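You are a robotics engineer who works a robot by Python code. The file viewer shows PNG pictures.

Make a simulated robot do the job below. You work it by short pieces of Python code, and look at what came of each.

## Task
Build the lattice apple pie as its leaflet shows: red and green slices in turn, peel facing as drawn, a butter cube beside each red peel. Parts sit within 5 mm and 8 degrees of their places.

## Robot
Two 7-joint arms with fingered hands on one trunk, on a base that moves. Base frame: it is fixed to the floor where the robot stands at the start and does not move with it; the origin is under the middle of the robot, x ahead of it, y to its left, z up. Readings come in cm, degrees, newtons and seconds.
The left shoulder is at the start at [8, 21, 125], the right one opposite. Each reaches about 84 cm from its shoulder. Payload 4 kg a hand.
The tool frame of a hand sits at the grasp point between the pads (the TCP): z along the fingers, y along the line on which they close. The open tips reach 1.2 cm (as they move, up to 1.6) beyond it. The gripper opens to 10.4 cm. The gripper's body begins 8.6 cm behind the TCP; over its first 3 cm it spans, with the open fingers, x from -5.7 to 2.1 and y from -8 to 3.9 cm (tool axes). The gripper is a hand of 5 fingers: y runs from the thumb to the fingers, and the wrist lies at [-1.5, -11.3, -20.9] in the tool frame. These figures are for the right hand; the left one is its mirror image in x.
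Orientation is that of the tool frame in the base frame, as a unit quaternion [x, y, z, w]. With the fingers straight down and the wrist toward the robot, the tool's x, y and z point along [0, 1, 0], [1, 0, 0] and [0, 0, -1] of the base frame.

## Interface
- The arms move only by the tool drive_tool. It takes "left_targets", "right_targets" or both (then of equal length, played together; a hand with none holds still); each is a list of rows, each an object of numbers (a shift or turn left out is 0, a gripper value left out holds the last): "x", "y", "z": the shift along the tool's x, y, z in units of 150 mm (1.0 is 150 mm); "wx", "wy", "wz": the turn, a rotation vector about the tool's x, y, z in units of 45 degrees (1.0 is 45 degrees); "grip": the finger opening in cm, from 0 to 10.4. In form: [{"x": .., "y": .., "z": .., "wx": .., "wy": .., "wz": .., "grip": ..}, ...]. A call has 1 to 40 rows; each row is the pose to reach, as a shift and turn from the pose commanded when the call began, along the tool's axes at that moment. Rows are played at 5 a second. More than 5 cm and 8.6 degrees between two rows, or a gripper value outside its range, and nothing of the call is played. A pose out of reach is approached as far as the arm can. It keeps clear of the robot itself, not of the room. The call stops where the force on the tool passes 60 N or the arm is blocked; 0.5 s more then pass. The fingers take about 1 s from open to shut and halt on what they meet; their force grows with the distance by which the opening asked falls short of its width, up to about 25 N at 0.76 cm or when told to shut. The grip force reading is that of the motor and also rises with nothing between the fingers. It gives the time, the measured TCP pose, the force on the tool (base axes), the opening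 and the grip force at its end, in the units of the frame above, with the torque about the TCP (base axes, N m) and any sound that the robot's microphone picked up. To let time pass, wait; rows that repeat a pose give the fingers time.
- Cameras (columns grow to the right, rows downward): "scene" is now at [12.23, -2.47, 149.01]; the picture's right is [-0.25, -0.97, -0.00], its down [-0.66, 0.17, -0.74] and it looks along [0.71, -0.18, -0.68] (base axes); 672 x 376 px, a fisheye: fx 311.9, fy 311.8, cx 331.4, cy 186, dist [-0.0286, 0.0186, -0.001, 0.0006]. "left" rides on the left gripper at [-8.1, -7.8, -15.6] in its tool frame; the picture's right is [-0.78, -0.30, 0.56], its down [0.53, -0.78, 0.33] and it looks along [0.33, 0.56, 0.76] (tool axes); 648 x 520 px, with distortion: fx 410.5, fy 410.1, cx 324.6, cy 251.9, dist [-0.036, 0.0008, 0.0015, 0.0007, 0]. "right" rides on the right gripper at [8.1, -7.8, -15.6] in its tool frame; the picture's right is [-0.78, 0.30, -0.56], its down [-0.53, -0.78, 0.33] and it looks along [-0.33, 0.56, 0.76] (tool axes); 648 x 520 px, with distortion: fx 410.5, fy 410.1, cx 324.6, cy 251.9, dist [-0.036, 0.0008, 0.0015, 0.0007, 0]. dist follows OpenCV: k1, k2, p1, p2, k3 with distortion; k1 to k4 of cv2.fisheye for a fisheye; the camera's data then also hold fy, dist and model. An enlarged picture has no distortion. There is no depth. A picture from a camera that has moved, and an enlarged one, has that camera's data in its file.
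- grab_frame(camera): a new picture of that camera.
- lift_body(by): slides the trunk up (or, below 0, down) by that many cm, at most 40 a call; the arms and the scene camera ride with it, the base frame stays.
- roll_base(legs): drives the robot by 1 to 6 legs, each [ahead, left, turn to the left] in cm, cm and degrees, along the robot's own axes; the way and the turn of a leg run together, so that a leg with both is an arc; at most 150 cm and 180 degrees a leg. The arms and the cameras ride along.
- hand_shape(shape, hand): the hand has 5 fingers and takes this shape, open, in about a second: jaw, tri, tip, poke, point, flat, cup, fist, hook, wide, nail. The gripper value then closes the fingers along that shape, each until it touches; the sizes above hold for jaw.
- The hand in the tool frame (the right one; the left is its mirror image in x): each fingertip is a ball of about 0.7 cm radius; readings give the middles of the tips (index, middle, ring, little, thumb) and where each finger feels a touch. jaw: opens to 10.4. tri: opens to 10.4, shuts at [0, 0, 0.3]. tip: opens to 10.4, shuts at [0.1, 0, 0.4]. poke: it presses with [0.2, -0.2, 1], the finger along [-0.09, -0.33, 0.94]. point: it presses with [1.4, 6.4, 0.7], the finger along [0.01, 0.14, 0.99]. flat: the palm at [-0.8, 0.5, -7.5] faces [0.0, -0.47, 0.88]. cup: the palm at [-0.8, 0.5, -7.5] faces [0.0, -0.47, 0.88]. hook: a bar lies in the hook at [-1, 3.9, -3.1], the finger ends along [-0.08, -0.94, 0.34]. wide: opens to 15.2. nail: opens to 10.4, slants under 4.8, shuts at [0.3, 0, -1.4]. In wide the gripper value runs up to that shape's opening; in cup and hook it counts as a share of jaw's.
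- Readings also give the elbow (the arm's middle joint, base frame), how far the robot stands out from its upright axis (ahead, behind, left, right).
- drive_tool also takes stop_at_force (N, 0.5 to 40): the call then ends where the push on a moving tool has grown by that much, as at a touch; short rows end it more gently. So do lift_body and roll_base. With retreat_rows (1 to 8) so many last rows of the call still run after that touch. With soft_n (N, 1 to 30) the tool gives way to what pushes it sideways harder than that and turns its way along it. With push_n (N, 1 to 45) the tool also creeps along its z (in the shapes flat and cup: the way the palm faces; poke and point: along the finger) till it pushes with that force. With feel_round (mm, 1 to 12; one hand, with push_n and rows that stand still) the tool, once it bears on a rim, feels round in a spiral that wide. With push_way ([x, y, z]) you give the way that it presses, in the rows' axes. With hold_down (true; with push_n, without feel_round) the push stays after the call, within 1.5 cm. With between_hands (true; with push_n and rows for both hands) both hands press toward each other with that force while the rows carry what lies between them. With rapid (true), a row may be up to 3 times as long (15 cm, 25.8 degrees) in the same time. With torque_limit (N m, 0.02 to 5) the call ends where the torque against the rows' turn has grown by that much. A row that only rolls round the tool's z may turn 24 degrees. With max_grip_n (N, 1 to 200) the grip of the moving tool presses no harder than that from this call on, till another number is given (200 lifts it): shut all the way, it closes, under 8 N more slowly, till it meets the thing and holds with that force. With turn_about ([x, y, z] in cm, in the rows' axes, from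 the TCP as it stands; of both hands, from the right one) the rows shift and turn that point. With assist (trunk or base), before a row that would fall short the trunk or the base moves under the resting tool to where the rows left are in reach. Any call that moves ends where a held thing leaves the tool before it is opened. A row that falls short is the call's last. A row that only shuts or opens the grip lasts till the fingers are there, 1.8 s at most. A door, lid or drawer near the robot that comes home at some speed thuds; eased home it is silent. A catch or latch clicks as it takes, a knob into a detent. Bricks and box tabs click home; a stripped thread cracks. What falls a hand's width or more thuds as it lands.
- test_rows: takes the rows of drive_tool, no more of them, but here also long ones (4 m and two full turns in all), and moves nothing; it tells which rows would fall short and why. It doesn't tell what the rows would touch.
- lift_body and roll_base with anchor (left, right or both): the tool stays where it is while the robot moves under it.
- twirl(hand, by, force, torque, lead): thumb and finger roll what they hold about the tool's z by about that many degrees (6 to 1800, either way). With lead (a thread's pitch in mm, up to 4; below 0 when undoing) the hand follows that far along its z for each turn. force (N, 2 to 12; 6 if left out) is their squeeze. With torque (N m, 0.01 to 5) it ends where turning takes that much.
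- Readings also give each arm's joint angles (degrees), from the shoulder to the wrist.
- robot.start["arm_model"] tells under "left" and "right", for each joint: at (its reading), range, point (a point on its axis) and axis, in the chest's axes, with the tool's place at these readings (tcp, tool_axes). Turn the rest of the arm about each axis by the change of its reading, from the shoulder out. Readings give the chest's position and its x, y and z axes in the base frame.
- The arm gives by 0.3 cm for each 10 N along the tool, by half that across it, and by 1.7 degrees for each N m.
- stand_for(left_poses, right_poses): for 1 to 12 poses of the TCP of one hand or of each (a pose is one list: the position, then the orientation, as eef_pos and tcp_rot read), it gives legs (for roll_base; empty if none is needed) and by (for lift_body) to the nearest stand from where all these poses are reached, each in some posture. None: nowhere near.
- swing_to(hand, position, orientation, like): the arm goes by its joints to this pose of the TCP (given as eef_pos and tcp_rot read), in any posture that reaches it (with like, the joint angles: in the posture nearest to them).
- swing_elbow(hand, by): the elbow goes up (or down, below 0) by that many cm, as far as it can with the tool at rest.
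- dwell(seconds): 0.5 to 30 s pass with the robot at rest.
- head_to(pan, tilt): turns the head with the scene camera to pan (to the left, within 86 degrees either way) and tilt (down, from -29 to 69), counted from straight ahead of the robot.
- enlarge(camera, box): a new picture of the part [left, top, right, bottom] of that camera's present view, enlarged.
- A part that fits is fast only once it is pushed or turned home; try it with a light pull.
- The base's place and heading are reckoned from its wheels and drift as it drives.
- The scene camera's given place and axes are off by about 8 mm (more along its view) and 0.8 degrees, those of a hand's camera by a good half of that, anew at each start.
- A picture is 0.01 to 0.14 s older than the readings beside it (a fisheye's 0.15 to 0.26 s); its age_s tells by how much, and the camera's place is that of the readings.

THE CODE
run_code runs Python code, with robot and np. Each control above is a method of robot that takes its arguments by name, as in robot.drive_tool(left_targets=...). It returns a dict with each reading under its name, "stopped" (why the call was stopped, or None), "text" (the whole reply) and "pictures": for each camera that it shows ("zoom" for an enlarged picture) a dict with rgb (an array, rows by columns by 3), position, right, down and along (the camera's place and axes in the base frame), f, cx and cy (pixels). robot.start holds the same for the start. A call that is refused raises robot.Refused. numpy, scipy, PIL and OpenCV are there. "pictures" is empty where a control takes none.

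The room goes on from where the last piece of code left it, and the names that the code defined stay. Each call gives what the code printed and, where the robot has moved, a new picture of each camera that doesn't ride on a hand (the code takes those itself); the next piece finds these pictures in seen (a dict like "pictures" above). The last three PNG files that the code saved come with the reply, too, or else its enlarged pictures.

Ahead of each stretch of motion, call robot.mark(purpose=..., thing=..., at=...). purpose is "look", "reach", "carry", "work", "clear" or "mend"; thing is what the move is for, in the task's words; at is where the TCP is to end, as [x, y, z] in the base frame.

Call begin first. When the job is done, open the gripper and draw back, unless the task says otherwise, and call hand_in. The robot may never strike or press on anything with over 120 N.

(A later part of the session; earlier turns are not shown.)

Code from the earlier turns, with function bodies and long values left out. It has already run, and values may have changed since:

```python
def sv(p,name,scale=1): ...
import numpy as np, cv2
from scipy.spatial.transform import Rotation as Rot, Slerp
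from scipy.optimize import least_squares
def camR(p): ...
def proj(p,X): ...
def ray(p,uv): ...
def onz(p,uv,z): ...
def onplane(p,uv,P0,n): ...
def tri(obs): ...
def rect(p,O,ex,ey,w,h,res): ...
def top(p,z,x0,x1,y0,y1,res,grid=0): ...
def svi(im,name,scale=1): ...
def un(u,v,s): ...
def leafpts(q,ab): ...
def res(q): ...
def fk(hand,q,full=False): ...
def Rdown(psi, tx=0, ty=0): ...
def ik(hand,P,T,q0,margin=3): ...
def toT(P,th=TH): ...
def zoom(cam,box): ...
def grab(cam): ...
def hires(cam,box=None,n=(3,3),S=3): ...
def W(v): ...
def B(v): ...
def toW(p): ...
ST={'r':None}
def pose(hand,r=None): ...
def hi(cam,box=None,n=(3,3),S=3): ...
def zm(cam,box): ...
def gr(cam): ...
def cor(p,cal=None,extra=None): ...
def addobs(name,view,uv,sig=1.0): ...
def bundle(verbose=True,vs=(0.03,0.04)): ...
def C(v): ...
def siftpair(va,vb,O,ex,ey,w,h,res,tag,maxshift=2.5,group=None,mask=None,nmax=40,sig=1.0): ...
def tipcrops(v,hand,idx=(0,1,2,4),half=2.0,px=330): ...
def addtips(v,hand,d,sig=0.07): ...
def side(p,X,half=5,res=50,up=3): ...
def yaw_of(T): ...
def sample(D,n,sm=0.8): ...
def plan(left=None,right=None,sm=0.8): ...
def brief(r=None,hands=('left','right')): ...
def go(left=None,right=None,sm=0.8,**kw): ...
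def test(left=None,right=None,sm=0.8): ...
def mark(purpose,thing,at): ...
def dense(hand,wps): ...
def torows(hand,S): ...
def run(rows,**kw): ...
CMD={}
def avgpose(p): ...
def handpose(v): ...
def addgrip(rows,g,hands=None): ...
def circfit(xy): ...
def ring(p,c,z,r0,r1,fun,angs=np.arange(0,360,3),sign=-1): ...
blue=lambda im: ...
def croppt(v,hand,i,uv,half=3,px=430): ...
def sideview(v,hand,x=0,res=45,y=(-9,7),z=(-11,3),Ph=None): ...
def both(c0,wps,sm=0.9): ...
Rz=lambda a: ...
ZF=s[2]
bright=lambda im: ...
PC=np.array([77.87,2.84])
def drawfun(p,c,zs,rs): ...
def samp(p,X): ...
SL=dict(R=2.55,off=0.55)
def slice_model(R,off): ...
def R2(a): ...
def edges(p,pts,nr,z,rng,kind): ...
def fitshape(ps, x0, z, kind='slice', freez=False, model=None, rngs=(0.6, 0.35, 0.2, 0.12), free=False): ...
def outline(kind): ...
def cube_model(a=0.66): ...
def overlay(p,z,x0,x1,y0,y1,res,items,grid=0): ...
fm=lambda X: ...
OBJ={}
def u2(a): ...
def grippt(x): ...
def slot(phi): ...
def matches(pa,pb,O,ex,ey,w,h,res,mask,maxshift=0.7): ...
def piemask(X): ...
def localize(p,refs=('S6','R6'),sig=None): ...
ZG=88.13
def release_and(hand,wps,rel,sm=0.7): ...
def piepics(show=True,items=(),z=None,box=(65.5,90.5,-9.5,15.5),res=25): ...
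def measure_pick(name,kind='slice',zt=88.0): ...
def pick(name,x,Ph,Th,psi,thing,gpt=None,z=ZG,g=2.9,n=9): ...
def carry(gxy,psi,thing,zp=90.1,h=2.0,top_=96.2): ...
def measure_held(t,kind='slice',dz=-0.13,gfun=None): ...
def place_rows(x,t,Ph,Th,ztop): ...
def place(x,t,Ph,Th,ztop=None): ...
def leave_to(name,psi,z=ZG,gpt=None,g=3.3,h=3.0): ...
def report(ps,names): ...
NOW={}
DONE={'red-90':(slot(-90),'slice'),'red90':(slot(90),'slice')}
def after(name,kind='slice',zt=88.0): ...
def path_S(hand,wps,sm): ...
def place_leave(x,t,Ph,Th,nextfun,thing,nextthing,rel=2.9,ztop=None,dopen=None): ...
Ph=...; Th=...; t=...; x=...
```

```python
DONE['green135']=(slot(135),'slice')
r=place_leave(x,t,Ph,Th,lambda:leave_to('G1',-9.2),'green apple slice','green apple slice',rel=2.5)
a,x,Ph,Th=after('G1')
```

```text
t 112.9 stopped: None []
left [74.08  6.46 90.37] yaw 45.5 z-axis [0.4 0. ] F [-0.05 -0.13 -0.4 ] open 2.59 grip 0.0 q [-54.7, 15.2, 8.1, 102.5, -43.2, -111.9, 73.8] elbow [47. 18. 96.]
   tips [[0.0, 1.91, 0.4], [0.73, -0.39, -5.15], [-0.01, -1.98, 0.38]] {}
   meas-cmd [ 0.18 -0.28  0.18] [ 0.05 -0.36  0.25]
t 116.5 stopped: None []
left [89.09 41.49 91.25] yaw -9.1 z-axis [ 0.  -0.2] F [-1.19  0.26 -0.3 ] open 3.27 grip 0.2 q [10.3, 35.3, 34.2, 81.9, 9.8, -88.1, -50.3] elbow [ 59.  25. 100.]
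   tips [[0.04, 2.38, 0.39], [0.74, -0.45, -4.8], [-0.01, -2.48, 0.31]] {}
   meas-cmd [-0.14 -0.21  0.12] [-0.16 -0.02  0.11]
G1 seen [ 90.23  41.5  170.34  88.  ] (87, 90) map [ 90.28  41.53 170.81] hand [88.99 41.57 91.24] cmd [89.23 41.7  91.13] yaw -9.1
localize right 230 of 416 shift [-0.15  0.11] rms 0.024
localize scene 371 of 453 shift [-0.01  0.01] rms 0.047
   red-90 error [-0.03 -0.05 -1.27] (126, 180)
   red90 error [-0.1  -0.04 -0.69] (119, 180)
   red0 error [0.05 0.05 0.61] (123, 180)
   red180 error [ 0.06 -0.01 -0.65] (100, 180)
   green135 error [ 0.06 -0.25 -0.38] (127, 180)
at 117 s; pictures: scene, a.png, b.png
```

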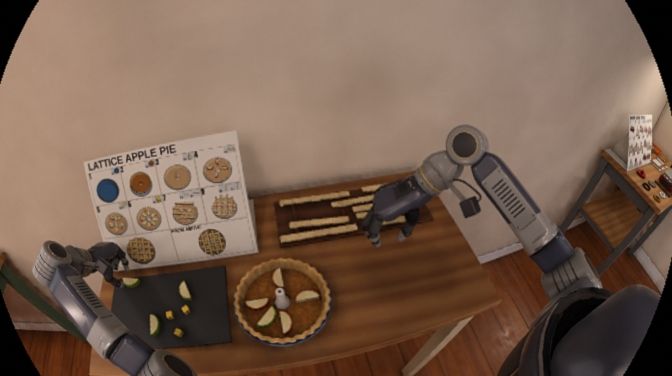

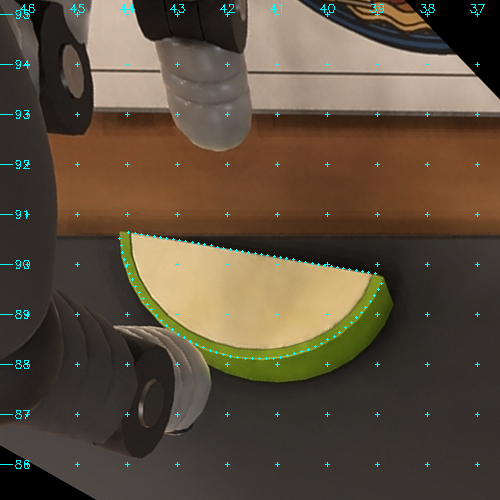

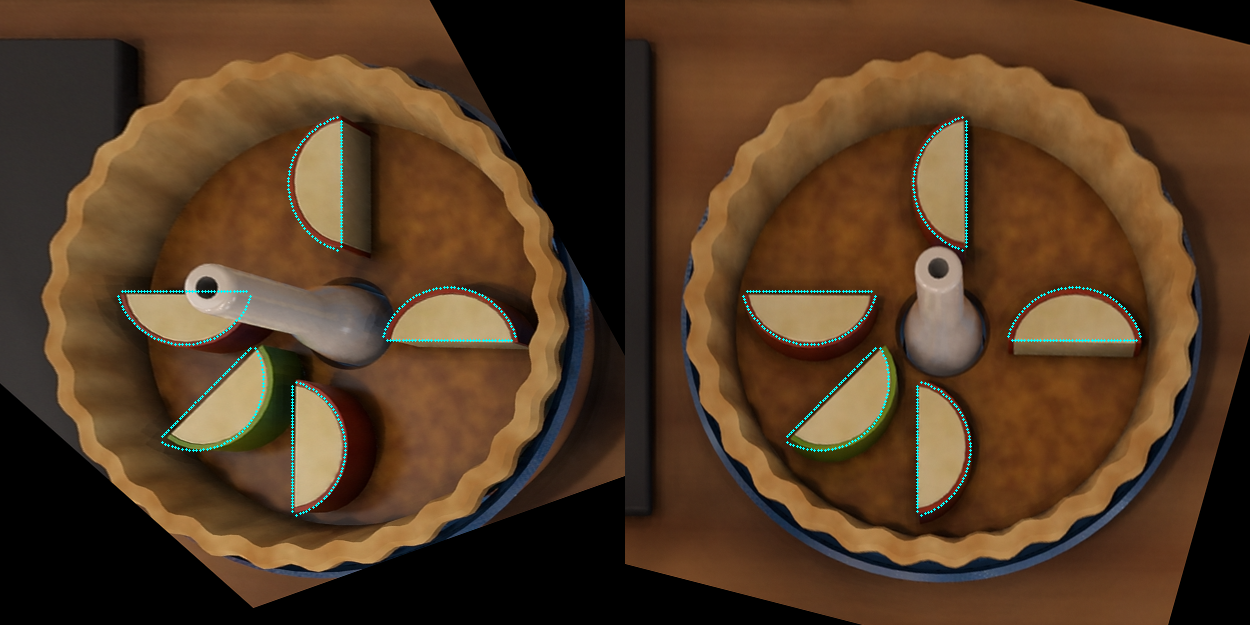

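```python
if pick('G1',x,Ph,Th,-9.4,'green apple slice'):
    t=slot(45); 
    if carry(grippt(t),-45,'green apple slice',h=1.9): x,Ph,Th,pp=measure_held(t)
```

```text
t 118.9 stopped: None []
left [89.43 41.61 88.11] yaw -9.1 z-axis [ 0.  -0.2] F [ 0.35  0.47 -0.3 ] open 1.86 grip 9.2 q [10.3, 33.4, 34.4, 77.9, 10.9, -82.8, -51.7] elbow [59. 25. 99.]
   tips [[-0.02, 1.47, 0.49], [0.85, -0.44, -4.86], [0.0, -1.65, 0.27]] {'left_touch': [[-0.03, 1.01, 0.42], None, None, None, [-0.1, -1.19, 0.36]]}
   meas-cmd [ 0.21 -0.06 -0.02] [-0.16 -0.02  0.31]
PICK OK
t 122.6 stopped: None []
left [81.81  6.46 91.97] yaw -44.8 z-axis [ 0.  -0.3] F [-0.24 -0.21 -0.2 ] open 1.84 grip 9.4 q [-26.4, 18.3, 16.1, 103.2, 15.4, -89.2, -30.8] elbow [50. 19. 96.]
   tips [[-0.09, 1.35, 0.41], [0.76, -0.23, -5.93], [-0.03, -1.74, 0.27]] {'left_touch': [[-0.11, 1.03, 0.4], None, None, None, [-0.08, -1.07, 0.29]]}
   meas-cmd [ 0.22 -0.17 -0.03] [-0.25 -0.03  0.23]
localize left 31 of 72 shift [-0.02  0.1 ] rms 0.035
localize right 181 of 348 shift [-0.15  0.1 ] rms 0.023
localize scene 274 of 357 shift [-0.    0.01] rms 0.044
hand [81.74  6.38 92.06] yaw -44.9 predicted [ 82.46   5.66 135.14] target [ 82.3   5.9 135. ]
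   left [ 82.43   5.63 134.97  91.93] (72, 90)
   right [ 82.43   5.78 134.57  91.93] (65, 90)
   scene [ 82.43   5.68 134.99  91.93] (61, 90)
   all [ 82.37   5.65 134.82  92.03] (183, 270) error [ 0.07 -0.25 -0.18]
at 123 s; pictures: scene, a.png
```

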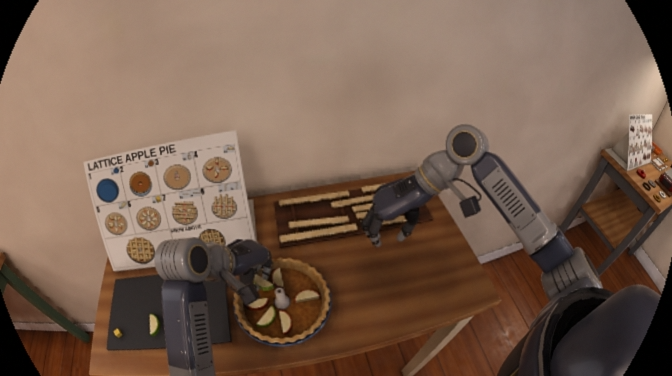

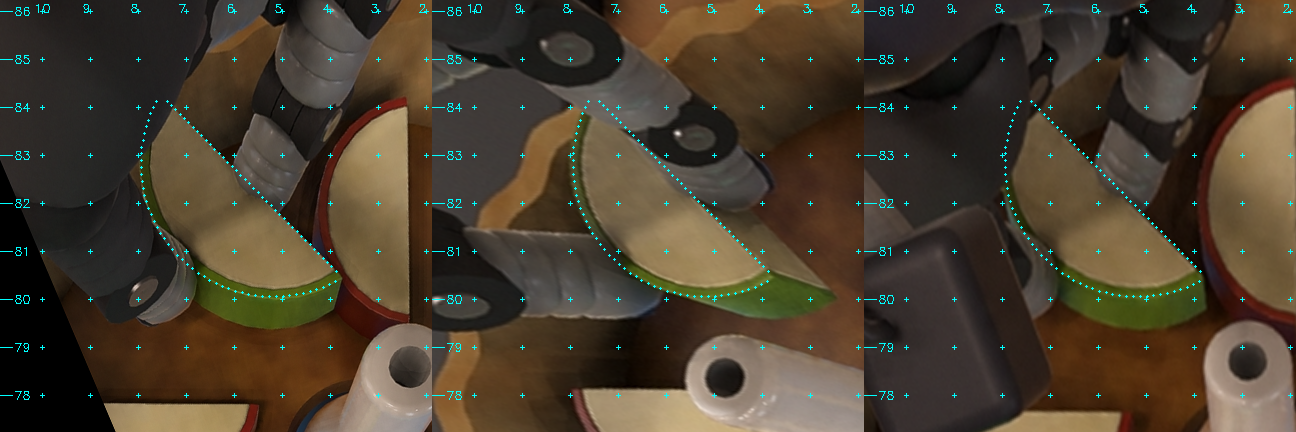

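```python
def place_rows(x,t,Ph,Th,ztop,k=0.6):
    dyaw=t[2]-x[2]; P0,T0=CMD['left']; CMD['left']=(k*Ph+(1-k)*P0,T0)
    newxy=t[:2]+R2(dyaw)@(Ph[:2]-x[:2]); dz=ztop-x[3]
    return [dict(p=np.r_[newxy,Ph[2]+dz+1.3],R=Rz(dyaw)@T0,v=0.8),dict(p=np.r_[newxy,Ph[2]+dz],v=0.7)]
DONE['green45']=(slot(45),'slice')
r=place_leave(x,t,Ph,Th,lambda:leave_to('G3',-67.5),'green apple slice','green apple slice',rel=2.5)
a,x,Ph,Th=after('G3')
```

```text
t 124.5 stopped: None []
left [81.95  6.65 90.11] yaw -44.8 z-axis [ 0.  -0.3] F [-0.11 -0.26  0.2 ] open 2.33 grip 0.0 q [-26.2, 16.1, 16.2, 101.3, 16.2, -85.5, -32.0] elbow [49. 20. 96.]
   tips [[0.01, 1.76, 0.38], [0.76, -0.23, -5.93], [0.0, -1.93, 0.34]] {'left_touch': [[-0.28, 1.89, 1.15], None, None, None, None]}
   meas-cmd [ 0.29  0.02 -0.01] [-0.25 -0.03  0.05]
t 127.1 stopped: None []
left [84.77 25.95 91.01] yaw -67.4 z-axis [ 0.3 -0.1] F [-0.71  0.14  0.8 ] open 3.37 grip 0.1 q [4.8, 32.8, 23.2, 82.3, 27.0, -111.4, -81.3] elbow [58. 23. 99.]
   tips [[0.05, 2.43, 0.46], [0.81, -0.47, -4.78], [0.0, -2.38, 0.33]] {}
   meas-cmd [-0.08  0.24 -0.12] [-0.12 -0.3   0.11]
G3 seen [ 85.01  24.82 110.27  88.  ] (83, 90) map [ 85.26  24.73 112.47] hand [84.75 25.91 91.04] cmd [84.86 25.7  91.13] yaw -67.4
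localize right 236 of 345 shift [-0.15  0.1 ] rms 0.035
localize scene 285 of 373 shift [-0.01 -0.01] rms 0.045
   red-90 error [-0.03 -0.05 -1.31] (132, 180)
   red90 error [-0.09 -0.07 -0.69] (136, 180)
   red0 error [0.05 0.05 0.52] (132, 180)
   red180 error [ 0.04 -0.03 -1.43] (128, 180)
   green135 error [ 0.06 -0.26 -0.43] (135, 180)
   green45 error [ 0.16 -0.   -0.12] (136, 180)
at 127 s; pictures: scene, a.png, b.png
```

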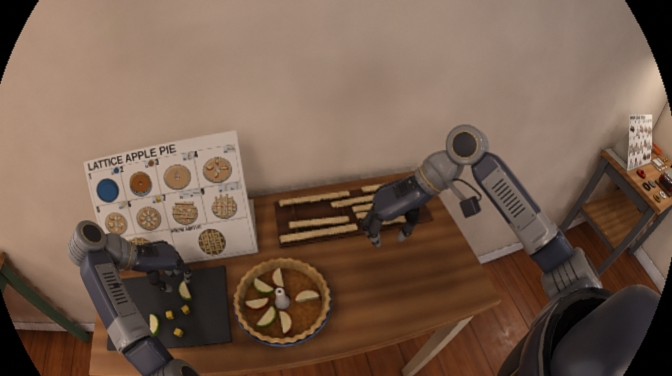

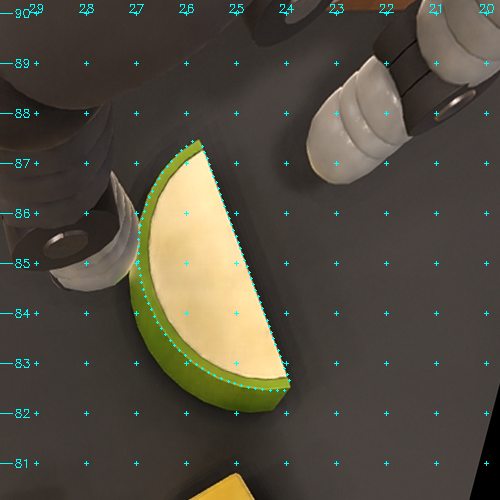

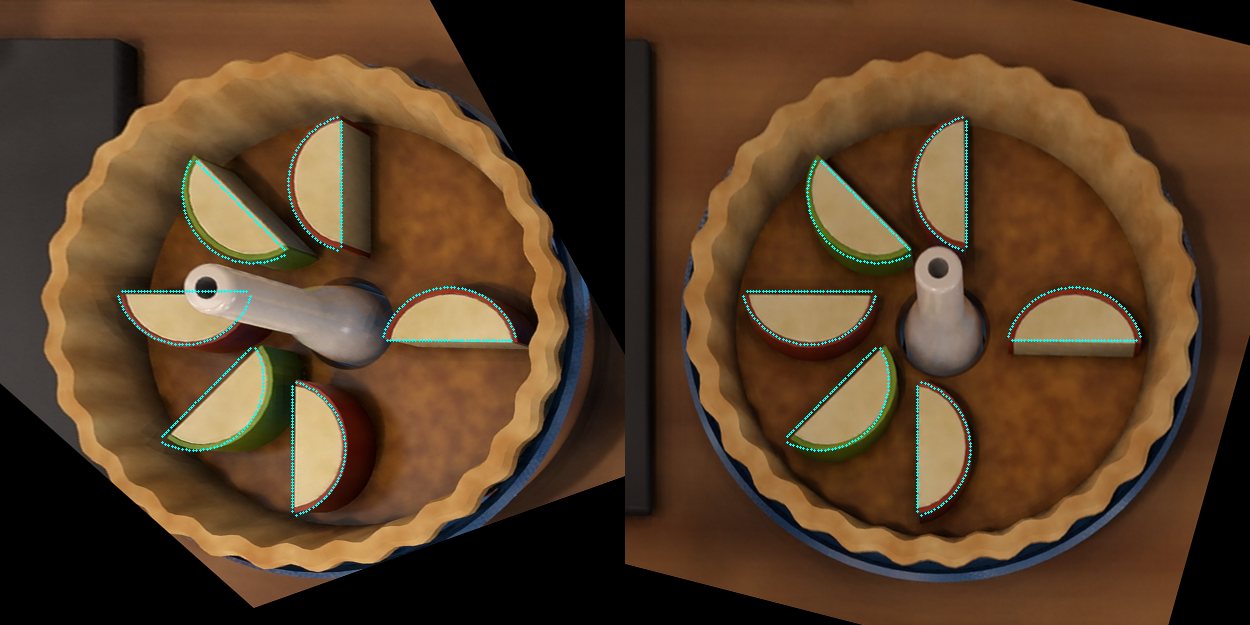

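```python
t=slot(-45); gxy=grippt(t)
_=test(left=[dict(p=np.r_[grippt(x),ZG],R=Rdown(-69.7)),dict(d=[0,0,6]),dict(p=[83,10,96.2],R=Rdown(-112)),dict(p=np.r_[gxy,96.2],R=Rdown(-135)),dict(p=np.r_[gxy,90.1])])
print([l for l in ST['r']['text'].split('\n') if 'allow' in l])
```

```text
16 rows: every row is in reach
left fingertips at the last pose, as now bent (base frame): [[73.1, -32.9, 89.6], [76.0, -32.6, 94.8], [76.9, -34.0, 95.6], [77.4, -35.0, 96.2], [77.5, -31.1, 89.7]]
["left joints allow a turn about the tool's z of: [130.0, -260.0]"]
at 127 s; pictures: scene
```

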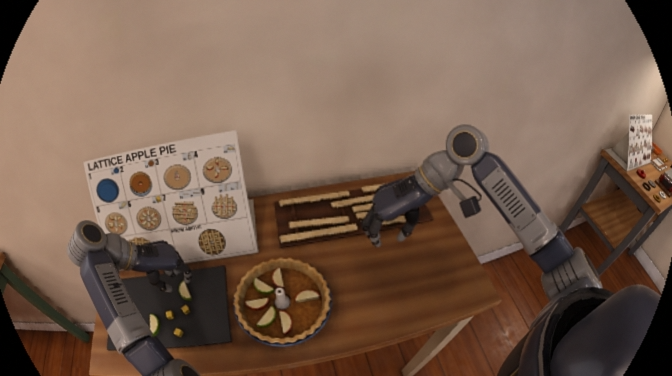

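```python
if pick('G3',x,Ph,Th,-69.7,'green apple slice'):
    t=slot(-45); 
    if carry(grippt(t),-135,'green apple slice',h=1.9): x,Ph,Th,pp=measure_held(t)
```

```text
t 129.5 stopped: None []
left [84.91 25.78 88.08] yaw -69.3 z-axis [ 0.2 -0.2] F [-0.21  0.24  0.4 ] open 1.88 grip 8.8 q [5.1, 31.0, 22.5, 78.5, 27.2, -107.8, -85.3] elbow [57. 23. 98.]
   tips [[0.03, 1.46, 0.37], [0.87, -0.35, -5.21], [0.03, -1.57, 0.23]] {'left_touch': [[-0.1, 1.14, 0.3], None, None, None, [-0.08, -1.0, 0.29]]}
   meas-cmd [ 0.25  0.   -0.05] [-0.17 -0.19  0.37]
PICK OK
t 133.1 stopped: None []
left [81.79 -1.01 92.  ] yaw -134.8 z-axis [0.  0.1] F [ 0.04 -0.09 -0.8 ] open 1.88 grip 9.0 q [-1.2, 54.9, -41.9, 54.4, 70.9, -103.2, -92.4] elbow [ 67.  24. 106.]
   tips [[0.03, 1.46, 0.37], [0.89, -0.2, -5.8], [0.03, -1.57, 0.23]] {'left_touch': [[0.03, 1.16, 0.41], None, None, None, [-0.11, -0.97, 0.35]]}
   meas-cmd [ 0.14 -0.13 -0.  ] [ 0.11 -0.02  0.25]
localize left 18 of 51 shift [-0.03 -0.1 ] rms 0.040
localize right 175 of 271 shift [-0.15  0.1 ] rms 0.039
localize scene 192 of 284 shift [0.   0.02] rms 0.046
hand [81.77 -0.99 91.98] yaw -134.7 predicted [81.05 -1.72 45.28] target [80.93 -1.59 45.  ]
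   left [80.97 -1.8  45.72 91.85] (64, 90)
   right [81.09 -1.52 45.28 91.85] (38, 90)
   scene [81.11 -1.69 44.73 91.85] (56, 90)
   all [81.   -1.68 45.48 92.04] (155, 270) error [ 0.07 -0.09  0.48]
at 133 s; pictures: scene, a.png
```

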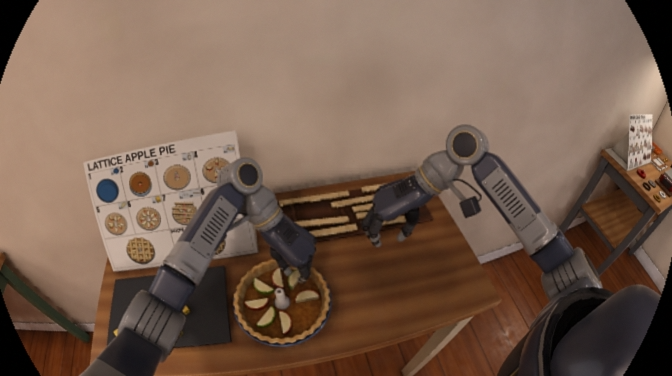

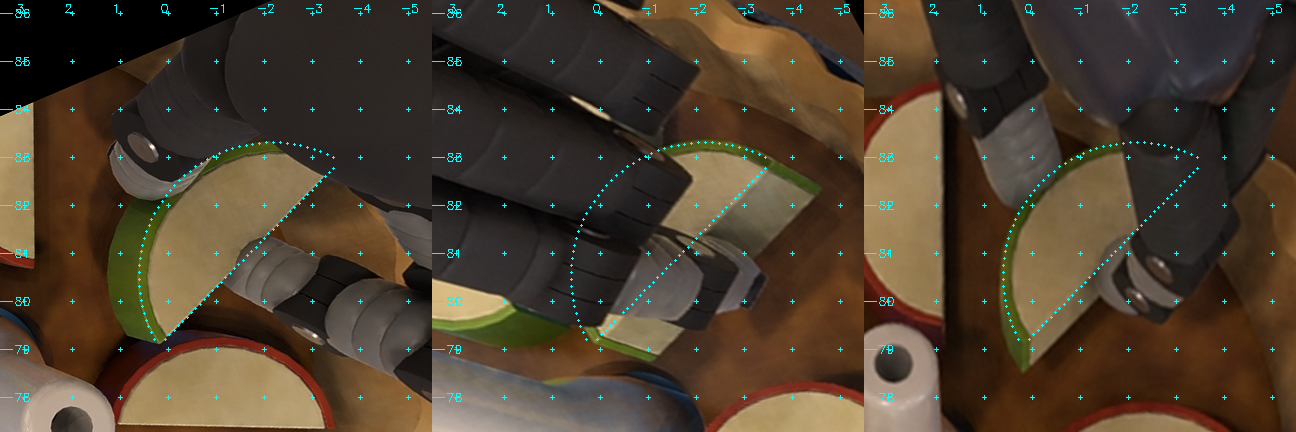

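```python
DONE['green-45']=(slot(-45),'slice')
r=place_leave(x,t,Ph,Th,lambda:leave_to('G2',-85.8),'green apple slice','green apple slice',rel=2.5,ztop=ZF+1.33)
a,x,Ph,Th=after('G2')
```

```text
t 135.2 stopped: None []
left [82.01 -0.97 90.21] yaw -135.2 z-axis [ 0.6 -0. ] F [ 0.04 -0.63 -0.5 ] open 2.5 grip 0.1 q [-1.5, 53.8, -42.4, 52.6, 69.9, -101.3, -95.0] elbow [ 67.  24. 106.]
   tips [[-0.04, 1.87, 0.4], [0.95, -0.36, -5.45], [0.07, -1.93, 0.29]] {}
   meas-cmd [ 0.3  -0.06  0.07] [-0.   -0.58  0.25]
t 139.3 stopped: None []
left [77.23 33.3  90.94] yaw -85.8 z-axis [ 0.4 -0.1] F [-0.3  0.2  0.9] open 3.26 grip 0.1 q [71.2, 46.1, -63.4, 82.9, 79.4, -100.9, -82.6] elbow [ 49.  43. 104.]
   tips [[-0.04, 2.29, 0.35], [0.9, -0.42, -4.84], [-0.01, -2.43, 0.37]] {}
   meas-cmd [ 0.31 -0.03 -0.19] [-0.14 -0.39 -0.  ]
G2 seen [ 76.9   34.26 -84.78  88.  ] (74, 90) map [ 76.84  34.38 -85.79] hand [77.14 33.24 91.03] cmd [76.92 33.32 91.13] yaw -85.7
localize right 157 of 247 shift [-0.02  0.08] rms 0.037
localize scene 202 of 296 shift [-0.    0.01] rms 0.046
   red-90 error [-0.03 -0.04 -1.24] (127, 180)
   red90 error [-0.1  -0.06 -0.63] (137, 180)
   red0 error [0.05 0.05 0.4 ] (100, 180)
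   red180 error [ 0.05 -0.02 -1.19] (140, 180)
   green135 error [ 0.07 -0.26 -0.45] (166, 180)
   green45 error [ 0.16  0.   -0.21] (130, 180)
   green-45 error [ 0.15 -0.14  0.32] (138, 180)
at 139 s; pictures: scene, a.png, b.png
```

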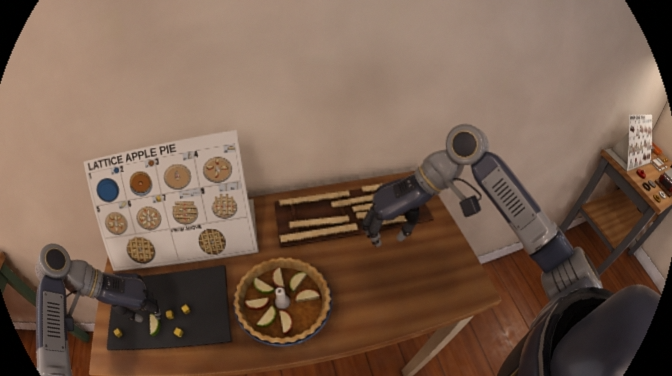

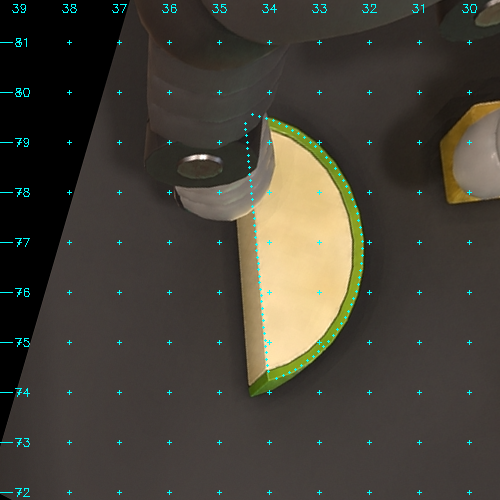

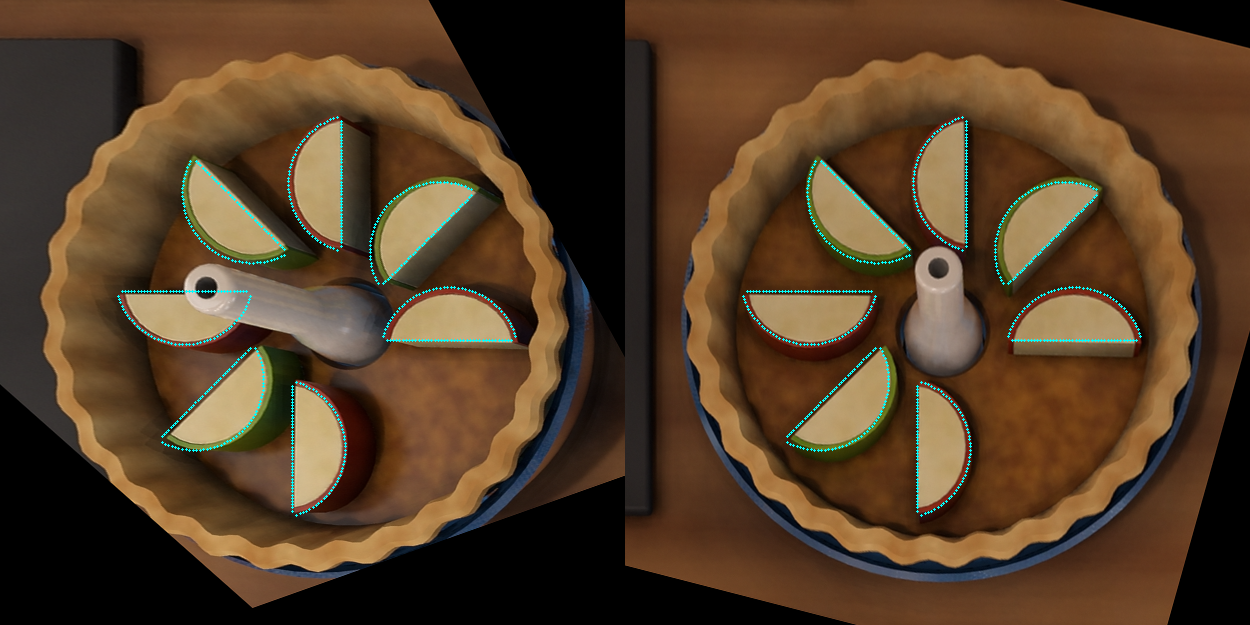

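```python
if pick('G2',x,Ph,Th,-85.6,'green apple slice'):
    t=slot(-135); 
    if carry(grippt(t)-[0.15,0],-45,'green apple slice',h=1.9): x,Ph,Th,pp=measure_held(t)
```

```text
t 141.8 stopped: None []
left [77.   33.19 88.09] yaw -85.8 z-axis [ 0.4 -0.1] F [-0.1  0.5 -0.5] open 1.56 grip 9.5 q [71.9, 43.3, -65.0, 80.7, 76.7, -98.7, -86.1] elbow [ 48.  43. 102.]
   tips [[-0.02, 1.35, 0.42], [0.9, -0.36, -5.16], [0.02, -1.7, 0.31]] {'left_touch': [[-0.15, 1.09, 0.4], None, None, None, [0.0, -1.13, 0.2]]}
   meas-cmd [ 0.    0.03 -0.04] [-0.14 -0.39 -0.2 ]
PICK OK
t 146.2 stopped: None []
left [74.23 -0.76 92.18] yaw -44.9 z-axis [ 0.  -0.3] F [ 0.62 -0.72  0.5 ] open 1.55 grip 8.8 q [30.2, 28.3, -76.6, 112.4, 21.9, -79.6, 13.5] elbow [55. 32. 98.]
   tips [[-0.09, 1.35, 0.34], [0.95, -0.33, -5.86], [-0.15, -1.62, 0.33]] {'left_touch': [[-0.1, 1.05, 0.43], None, None, None, [-0.16, -1.09, 0.25]]}
   meas-cmd [0.17 0.24 0.18] [-0.25 -0.03  0.1 ]
localize left 17 of 71 shift [-0.05  0.02] rms 0.038
localize right 52 of 144 shift [-0.03  0.13] rms 0.039
localize scene 23 of 117 shift [-0.01 -0.01] rms 0.037
hand [74.11 -0.84 92.18] yaw -44.9 predicted [ 73.33  -0.06 -44.91] target [ 73.44  -0.22 -45.  ]
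   left [ 73.17  -0.06 -43.64  92.05] (59, 90)
   right [ 73.15  -0.13 -45.    92.05] (57, 90)
   scene [ 73.13  -0.16 -44.08  92.05] (42, 90)
   all [ 73.17  -0.09 -43.81  92.04] (128, 270) error [-0.27  0.13  1.19]
at 146 s; pictures: scene, a.png
```

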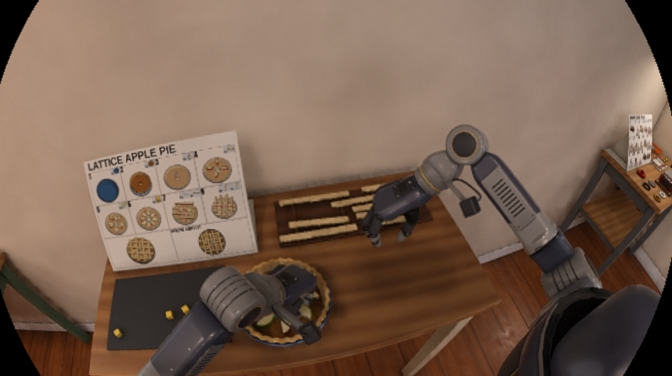

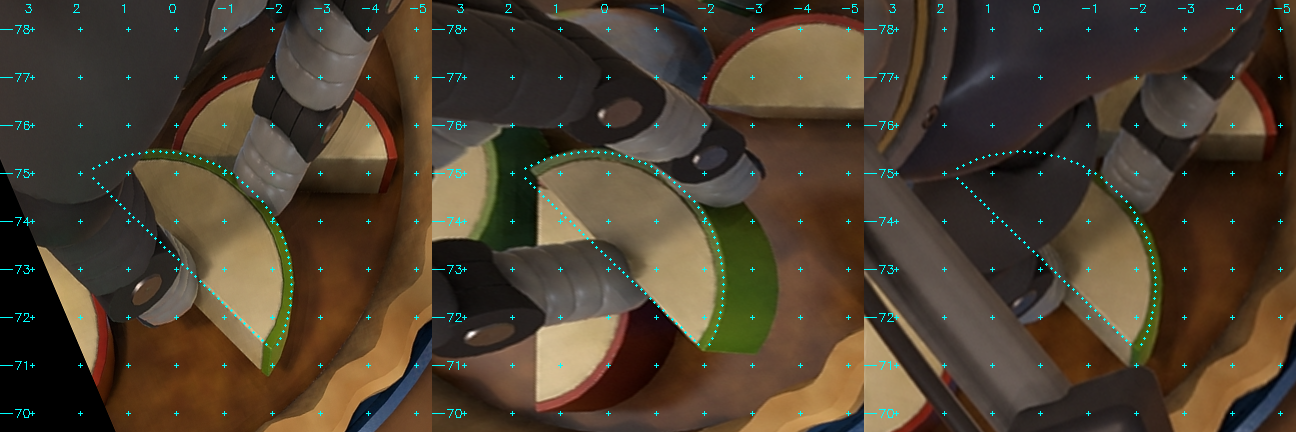

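```python
HELD=(x,t,Ph,Th)
def d_slice(Q,xs):
    q=(Q[:,:2]-xs[:2])@R2(xs[2]); d1=-q[:,0]; d2=np.hypot(q[:,0]+0.67,q[:,1])-2.79; d=np.maximum(d1,d2); h=Q[:,2]-1.2
    return np.hypot(np.maximum(d,0),np.maximum(h,0))+np.minimum(np.maximum(d,h),0)
def d_wall(Q):
    r=np.hypot(Q[:,0]-PC[0],Q[:,1]-PC[1]); P=np.c_[r,Q[:,2]]; out=[]
    for A,B_ in (((8.44,0),(9.28,1.72)),((9.28,1.72),(10,1.72))):
        A=np.array(A); e=np.array(B_)-A; s=np.clip((P-A)@e/(e@e),0,1); out.append(np.linalg.norm(P-A-s[:,None]*e,axis=1))
    return np.min(out,0)
def clear(phi,rc,drop,tilt,idx_out,op,hc=0.9):
    psi=phi if idx_out else phi+180; T=Rdown(psi,-tilt if idx_out else tilt)
    c=np.r_[PC+rc*u2(phi),hc+drop]; res=[]
    for y0,dy,dz,rad in ((1.15+op,1.08,-1.23,0.68),(-1.28-op,-1.15,-1.82,0.80)):
        Q=c+np.array([[0,y0+s*dy,s*dz+(0.05 if y0>0 else -0.05)] for s in np.linspace(0,1,6)])@T.T
        res+=[d_wall(Q).min()-rad,min(d_slice(Q,slot(a)).min() for a in range(0,360,45))-rad,Q[:,2].min()-rad-0.08]
    return np.array(res)
print(Rdown(0,-10)[:,2])
for idx_out in (True,False):
    for rc,drop,tilt in ((6.8,0,0),(6.7,0.2,0),(6.7,0.2,8),(6.7,0.2,14),(6.8,0.2,14),(6.7,0.3,10),(6.6,0.3,5)):
        print('index out' if idx_out else 'thumb out',rc,drop,tilt,'hold',clear(22.5,rc,drop,tilt,idx_out,0)[[0,4,2,5] if idx_out else [3,1,2,5]],'open',clear(22.5,rc,drop,tilt,idx_out,0.28)[[0,4] if idx_out else [3,1]])
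```

```text
[ 0.17  0.   -0.98]
index out 6.8 0 0 hold [-0.24  0.1   0.09  0.07] open [-0.46  0.04]
index out 6.7 0.2 0 hold [-0.03  0.13  0.29  0.27] open [-0.26  0.06]
index out 6.7 0.2 8 hold [0.24 0.07 0.45 0.09] open [0.03 0.01]
index out 6.7 0.2 14 hold [ 0.43  0.03  0.57 -0.04] open [ 0.22 -0.02]
index out 6.8 0.2 14 hold [ 0.34  0.05  0.57 -0.04] open [ 0.13 -0.01]
index out 6.7 0.3 10 hold [0.36 0.07 0.59 0.15] open [0.15 0.01]
index out 6.6 0.3 5 hold [0.28 0.09 0.49 0.26] open [0.07 0.03]
thumb out 6.8 0 0 hold [-0.2   0.21  0.09  0.07] open [-0.41  0.15]
thumb out 6.7 0.2 0 hold [0.   0.24 0.29 0.27] open [-0.23  0.16]
thumb out 6.7 0.2 8 hold [0.21 0.17 0.13 0.45] open [-0.02  0.12]
thumb out 6.7 0.2 14 hold [0.3  0.12 0.01 0.58] open [0.08 0.02]
thumb out 6.8 0.2 14 hold [0.21 0.14 0.01 0.58] open [-0.01  0.06]
thumb out 6.7 0.3 10 hold [0.28 0.18 0.19 0.59] open [0.06 0.12]
thumb out 6.6 0.3 5 hold [0.29 0.2  0.29 0.48] open [0.05 0.14]
at 146 s; pictures: none, as the robot has not moved
```

```python
vs=[C(v) for v in ('L0','S4b','S6','L2','L6')]
for a_ in (0.64,0.68,0.72):
    print(a_,[ (lambda o:(o[0].round(2).tolist(),o[1][0]))(fitshape(vs,OBJ[n],88.1,'cube',model=cube_model(a_),freez=True,rngs=(0.25,0.15,0.1))) for n in ('B2','B3','B4','B1')])
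x,t,Ph,Th=HELD
DONE['green-135']=(slot(-135),'slice')
r=place_leave(x,t-[0.08,0,0],Ph,Th,lambda:leave_to('B4',-26,gpt=OBJ['B4'][:2],g=2.6),'green apple slice','butter cube',rel=2.5,ztop=ZF+1.27)
a,x,Ph,Th=after('B4','cube',88.1)
```

```text
0.64 [([78.95, 29.39, 6.77, 88.35], 102), ([80.05, 25.29, 30.61, 88.16], 109), ([74.48, 27.2, -26.56, 88.02], 108), ([75.05, 43.37, 33.79, 88.62], 50)]
0.68 [([79.01, 29.41, 6.99, 88.21], 228), ([79.97, 25.3, 30.54, 88.17], 222), ([74.42, 27.21, -26.94, 88.17], 171), ([75.2, 43.55, 33.96, 88.31], 88)]
0.72 [([79.04, 29.44, 7.04, 88.12], 169), ([79.97, 25.31, 30.4, 88.13], 161), ([74.38, 27.19, -26.75, 88.19], 145), ([75.32, 43.7, 34.54, 88.07], 73)]
t 148.5 stopped: None []
left [74.33 -1.1  90.21] yaw -46.2 z-axis [ 0.3 -0.2] F [-0.9  0.6  0.1] open 2.33 grip 0.0 q [32.3, 26.2, -78.7, 109.9, 21.2, -75.9, 10.3] elbow [53. 32. 98.]
   tips [[0.03, 1.98, 0.44], [0.77, -0.35, -5.01], [-0.13, -2.01, 0.3]] {}
   meas-cmd [ 0.04 -0.11 -0.07] [-0.22 -0.28  0.01]
t 151.9 stopped: None []
left [74.3  27.12 90.97] yaw -25.8 z-axis [ 0.3 -0.2] F [-0.54 -0.01  0.6 ] open 2.38 grip 0.1 q [107.9, 14.9, -89.7, 119.2, 37.6, -86.4, -30.9] elbow [39. 30. 96.]
   tips [[0.03, 1.98, 0.44], [0.82, -0.37, -4.7], [-0.01, -2.12, 0.32]] {}
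   meas-cmd [-0.17 -0.09 -0.16] [-0.17 -0.32  0.23]
B4 seen [ 74.34  27.17 -23.32  88.1 ] (33, 48) map [ 74.47  27.21 -26.13] hand [74.33 27.11 91.04] cmd [74.47 27.21 91.13] yaw -25.8
localize right 70 of 165 shift [-0.02  0.15] rms 0.031
localize scene 107 of 216 shift [0.   0.01] rms 0.043
   red-90 error [-0.03 -0.04 -1.35] (117, 180)
   red90 error [-0.11 -0.03 -0.58] (116, 180)
   red0 error [0.05 0.07 0.41] (92, 180)
   red180 error [ 0.06  0.   -0.61] (98, 180)
   green135 error [ 0.06 -0.25 -0.35] (124, 180)
   green45 error [0.15 0.02 0.06] (103, 180)
   green-45 error [ 0.15 -0.14 -0.18] (112, 180)
   green-135 error [-0.03  0.   -1.76] (103, 180)
at 152 s; pictures: scene, a.png, b.png
```

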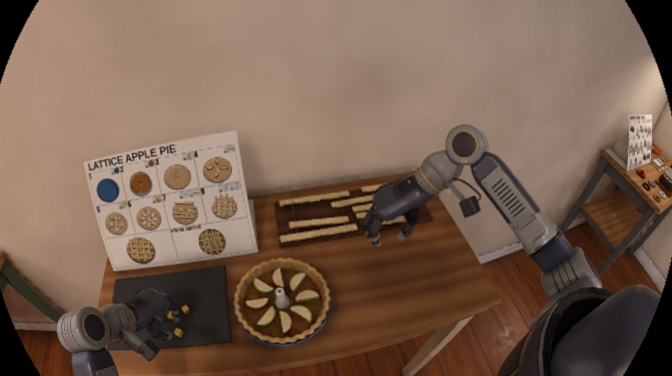

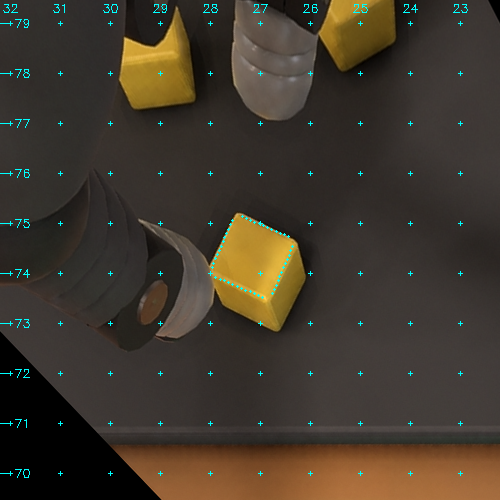

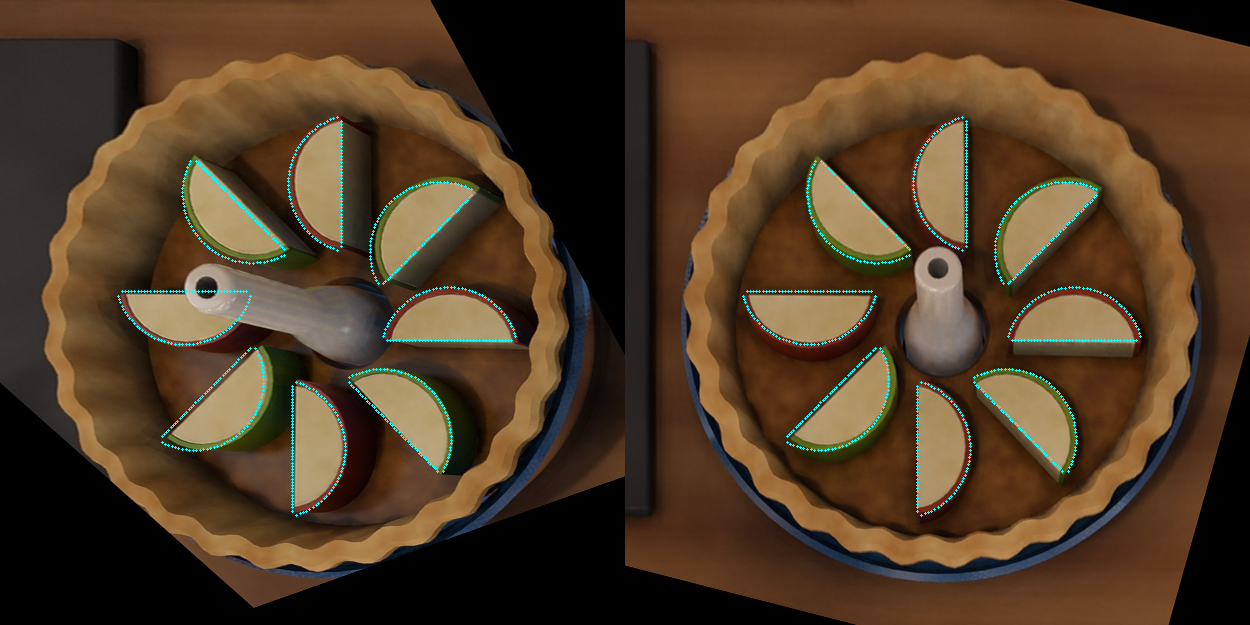

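```python
src=open('lib8.py').read().replace("def cube_model(a=0.66)","def cube_model(a=0.69)").replace("dz[fac]=-1.3","dz[fac]=-1.38"); open('lib8.py','w').write(src); exec(src)
SLN={k:NOW[k].copy() for k in NOW}
def localize2(p,names=None):
    p.pop('extra',None); M,N=slice_model(**SL); e=np.zeros(6); sp=np.r_[[0.1]*3,[0.07]*3]
    for rng in (0.35,0.2,0.12):
        q=cor(p,None,e); D=[]
        for n,xs in SLN.items():
            Nw=N@R2(xs[2]).T; Mw=M@R2(xs[2]).T+xs[:2]; fac=((q['position'][:2]-Mw)*Nw).sum(1)>0; fac[:50]=False
            ed,ok=edges(q,Mw,Nw,np.full(len(M),ZF+1.2),rng,'slice'); ok&=~fac
            if ok.sum()>15: D.append((proj(q,np.c_[ed,np.full(len(ed),ZF+1.2)][ok]),Mw[ok],Nw[ok]))
        if not D: print('no landmarks'); return p
        UV,Mw,Nw=[np.concatenate(z) for z in zip(*D)]
        def f(e):
            d=((onz(cor(p,None,e),UV,ZF+1.2)[:,:2]-Mw)*Nw).sum(1)/(rng/6); return np.r_[0.4*np.sign(d)*np.sqrt(np.log1p(d*d)),e/sp]
        e=least_squares(f,e).x
    d=((onz(cor(p,None,e),UV,ZF+1.2)[:,:2]-Mw)*Nw).sum(1); p['extra']=e; print('landmarks',p['cam'],len(D),(abs(d)<0.04).sum(),len(d),e); return p
def intool(p,Ph,Th):
    A=Rdown(0)@Th.T; q=dict(p); q['position']=A@(p['position']-Ph)
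    for k in ('right','down','along'): q[k]=A@p[k]
    return q
def cube_goal(phi,idx_out,off=(0,-0.05),dyaw=0,side=0.04):
    psi=phi if idx_out else (phi+180+180)%360-180; T=Rdown(psi-dyaw,-8 if idx_out else 8)
    c=np.r_[PC+6.66*u2(phi)+side*u2(phi+90),ZF+0.88]
    return c-T@[off[0],off[1],0.65],T,psi
def carry_cube(phi,idx_out,h=1.9):
    P1,T1,psi=cube_goal(phi,idx_out); P0,T0=CMD['left']; sl=Slerp([0,1],Rot.from_matrix([T0,T1])); Ri=lambda s:sl(s).as_matrix()
    d=P1[:2]-P0[:2]; L=np.linalg.norm(d); u=d/L; s=np.clip((PC-P0[:2])@u,0,L); tp=96.2 if np.linalg.norm(P0[:2]+s*u-PC)<5.5 else 94.2; k=min(0.5,5/L)
    wp=[dict(d=[0,0,2.4],v=2),dict(p=np.r_[P0[:2]+k*d,min(tp,94.5)],R=Ri(k)),dict(p=np.r_[P0[:2]+0.6*d,tp],R=Ri(0.65)),dict(p=np.r_[P1[:2]-u*0.2,tp],R=T1,v=3),dict(p=P1+[-0.08,0,h],v=1.6)]
    rows=plan(left=wp,sm=0.7); tr=robot.test_rows(**rows)['text']
    if not tr.startswith('every'): print(tr); return None
    mark('carry','butter cube',P1); return run(rows)
def held_cube(phi,idx_out):
    a=localize2(avgpose(zm('left',[250,160,560,408]))); b=localize2(avgpose(zm('right',[170,15,410,205]))); s_=localize2(zm('scene',[230,238,340,352])); Ph,Th=handpose(a)
    az=avgpose(zm('left',[290,290,410,386])); az['extra']=a['extra']; ps=[intool(C(p),Ph,Th) for p in (az,b,s_)]
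    xc,info=fitshape(ps[0],[-0.05,0,0],0.04,'cube',model=cube_model(),rngs=(0.3,0.15,0.1)); print('cube in tool (along y, along x, yaw)',xc,info,'hand',Ph,'cmd',CMD['left'][0])
    svi(np.hstack([overlay(p,0.04,-2.5,2.5,-2.5,2.5,80,[(outline('cube'),xc,(0,255,255))],1) for p in ps]),'a.png')
    svi(np.hstack([a['rgb'],b['rgb']]),'b.png')
    return xc,Ph,Th
cx_=OBJ['B4']; x[:2]=(x[:2]+cx_[:2]+[-0.06,0])/2
if pick('B4',x,Ph,Th,-26.5,'butter cube',gpt=x[:2],g=2.6,n=8):
    if carry_cube(-67.5,True): xc,Ph,Th=held_cube(-67.5,True)
```

```text
t 154.6 stopped: None []
left [74.4  27.24 88.04] yaw -26.3 z-axis [ 0.2 -0.1] F [ 0.22 -0.02  0.6 ] open 0.88 grip 7.8 q [102.1, -6.3, -71.2, 115.3, 25.2, -91.7, -52.5] elbow [42. 19. 95.]
   tips [[-0.12, 1.06, 0.46], [0.8, -0.39, -5.22], [-0.04, -1.4, 0.38]] {'left_touch': [[-0.02, 0.7, 0.45], None, None, None, [-0.05, -0.92, 0.26]]}
   meas-cmd [-0.01  0.07 -0.09] [-0.09 -0.24  0.22]
PICK OK
t 158.1 stopped: None []
left [80.39 -3.27 92.32] yaw -67.3 z-axis [ 3.3 -7.4] F [-0.48 -0.41  0.  ] open 0.84 grip 8.2 q [25.5, 36.2, -65.5, 95.5, 49.4, -65.8, -20.2] elbow [ 58.  32. 100.]
   tips [[-0.12, 1.06, 0.46], [0.78, -0.17, -5.94], [-0.04, -1.4, 0.38]] {'left_touch': [[-0.08, 0.53, 0.34], None, None, None, [-0.01, -0.92, 0.31]]}
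   meas-cmd [ 0.03 -0.01  0.03] [-0.05 -0.25  0.24]
landmarks left 2 77 85 [-0.15 -0.02 -0.11 -0.    0.03 -0.  ]
landmarks right 6 344 413 [ 0.05  0.05 -0.03 -0.02  0.05  0.06]
landmarks scene 8 400 452 [-0.   -0.02  0.04  0.01  0.    0.06]
cube in tool (along y, along x, yaw) [-0.23 -0.04 -0.78  0.04] (33, 48) hand [80.38 -3.24 92.49] cmd [80.36 -3.26 92.29]
at 158 s; pictures: scene, a.png, b.png
```

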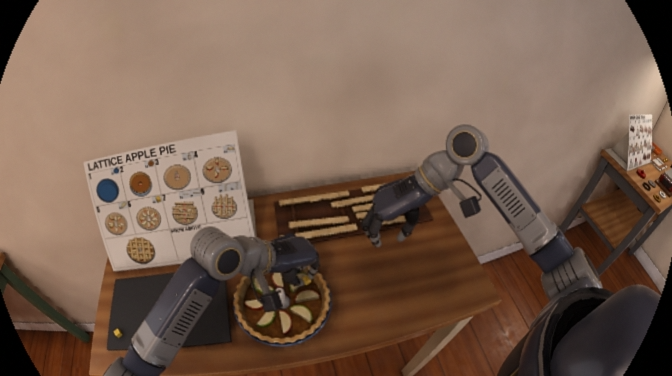

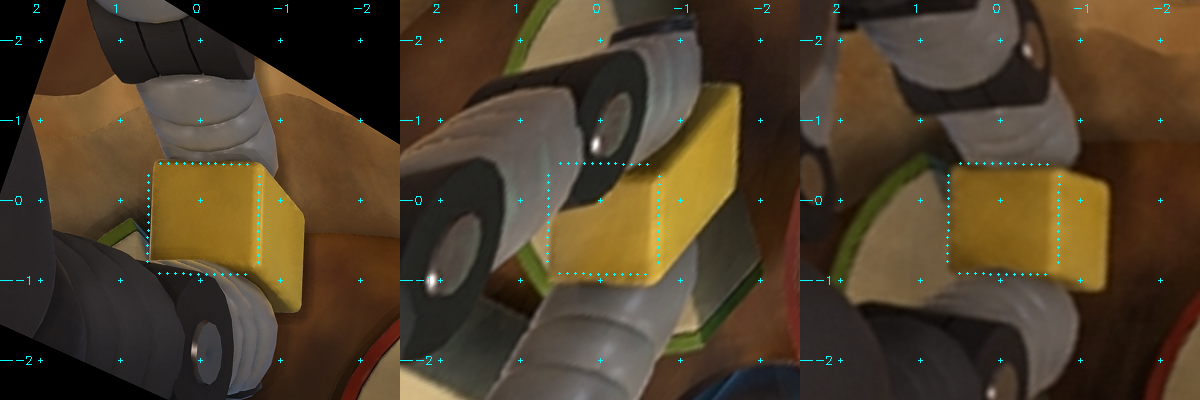

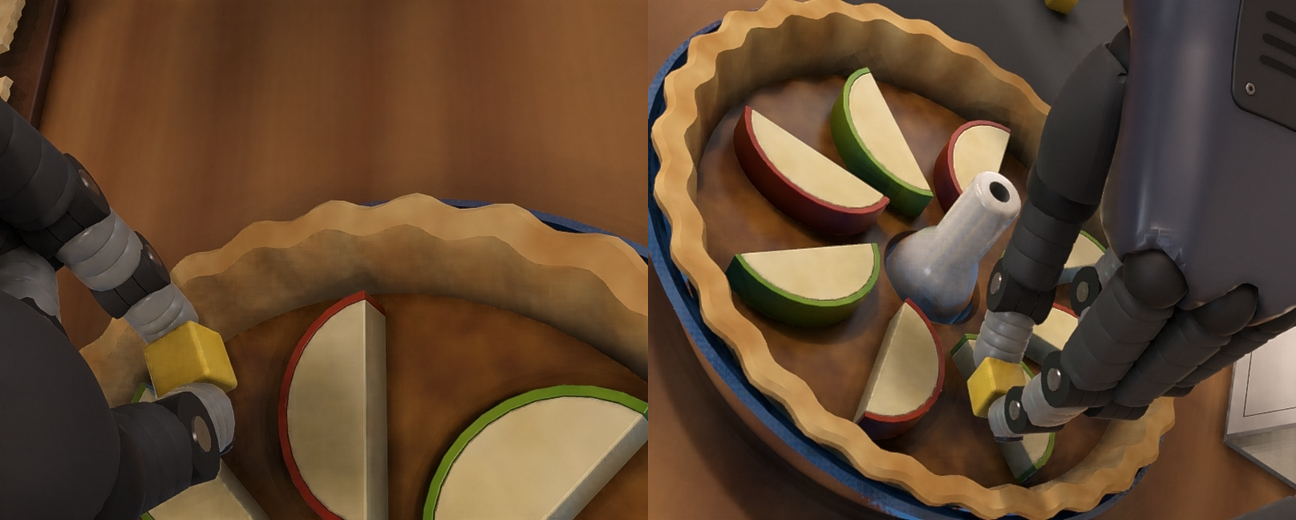

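```python
def lower_cube(phi,idx_out,xc,Ph,Th,side=0.04):
    P1,T1,psi=cube_goal(phi,idx_out,off=(xc[1],xc[0]),dyaw=xc[2],side=side); Pm,_=pose('left')
    P0,T0=CMD['left']; CMD['left']=(np.r_[0.6*Ph[:2]+0.4*P0[:2],(Ph[2]+P0[2]+Pm[2])/3],T0); P1=P1-[0.06,0,0]
    mark('carry','butter cube',P1); print('goal',P1)
    return go(left=[dict(p=P1+[0,0,1.4],R=T1,v=0.7),dict(p=P1,v=0.5)],sm=0.5,stop_at_force=2.5)
def check_cube(phi,xc):
    a=localize2(avgpose(zm('left',[250,160,560,408]))); b=localize2(avgpose(zm('right',[170,15,410,205]))); s_=localize2(zm('scene',[230,238,340,352])); Ph,Th=handpose(a)
    c=Ph+Th@[xc[1],xc[0],0.65]; d=c[:2]-PC; print('hand',Ph,'cube centre r %.2f side %.2f height %.2f'%(d@u2(phi),d@u2(phi+90),c[2]-ZF))
    g=np.r_[PC+6.8*u2(phi),phi]
    svi(np.hstack([overlay(C(p),ZF+1.45,g[0]-4,g[0]+4,g[1]-4,g[1]+4,52,[(outline('cube'),g,(0,255,255))],1) for p in (a,b,s_)]),'a.png'); return Ph,Th
xc[0]=-0.2
r=lower_cube(-67.5,True,xc,Ph,Th); Ph,Th=check_cube(-67.5,xc)
```

```text
goal [80.47 -3.38 90.41]
t 159.8 stopped: None []
left [80.4  -3.3  90.35] yaw -66.8 z-axis [ 3.2 -7.3] F [ 0.53  1.08 -0.6 ] open 0.84 grip 7.7 q [26.4, 34.6, -67.6, 93.4, 48.5, -62.7, -21.7] elbow [ 57.  32. 100.]
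   tips [[-0.12, 1.06, 0.46], [0.78, -0.17, -5.94], [-0.04, -1.4, 0.38]] {'left_touch': [[-0.21, 0.44, 0.39], None, None, None, [-0.03, -0.88, 0.36]]}
   meas-cmd [-0.07  0.08 -0.06] [ 0.   -0.07 -0.09]
landmarks left 2 81 89 [-0.1  -0.01 -0.07  0.    0.02 -0.  ]
landmarks right 6 339 403 [ 0.06  0.07 -0.05 -0.01  0.05  0.06]
landmarks scene 7 320 375 [ 0.01 -0.03 -0.01  0.    0.02  0.09]
hand [80.47 -3.29 90.43] cube centre r 6.55 side 0.02 height 0.89
at 160 s; pictures: scene, a.png
```

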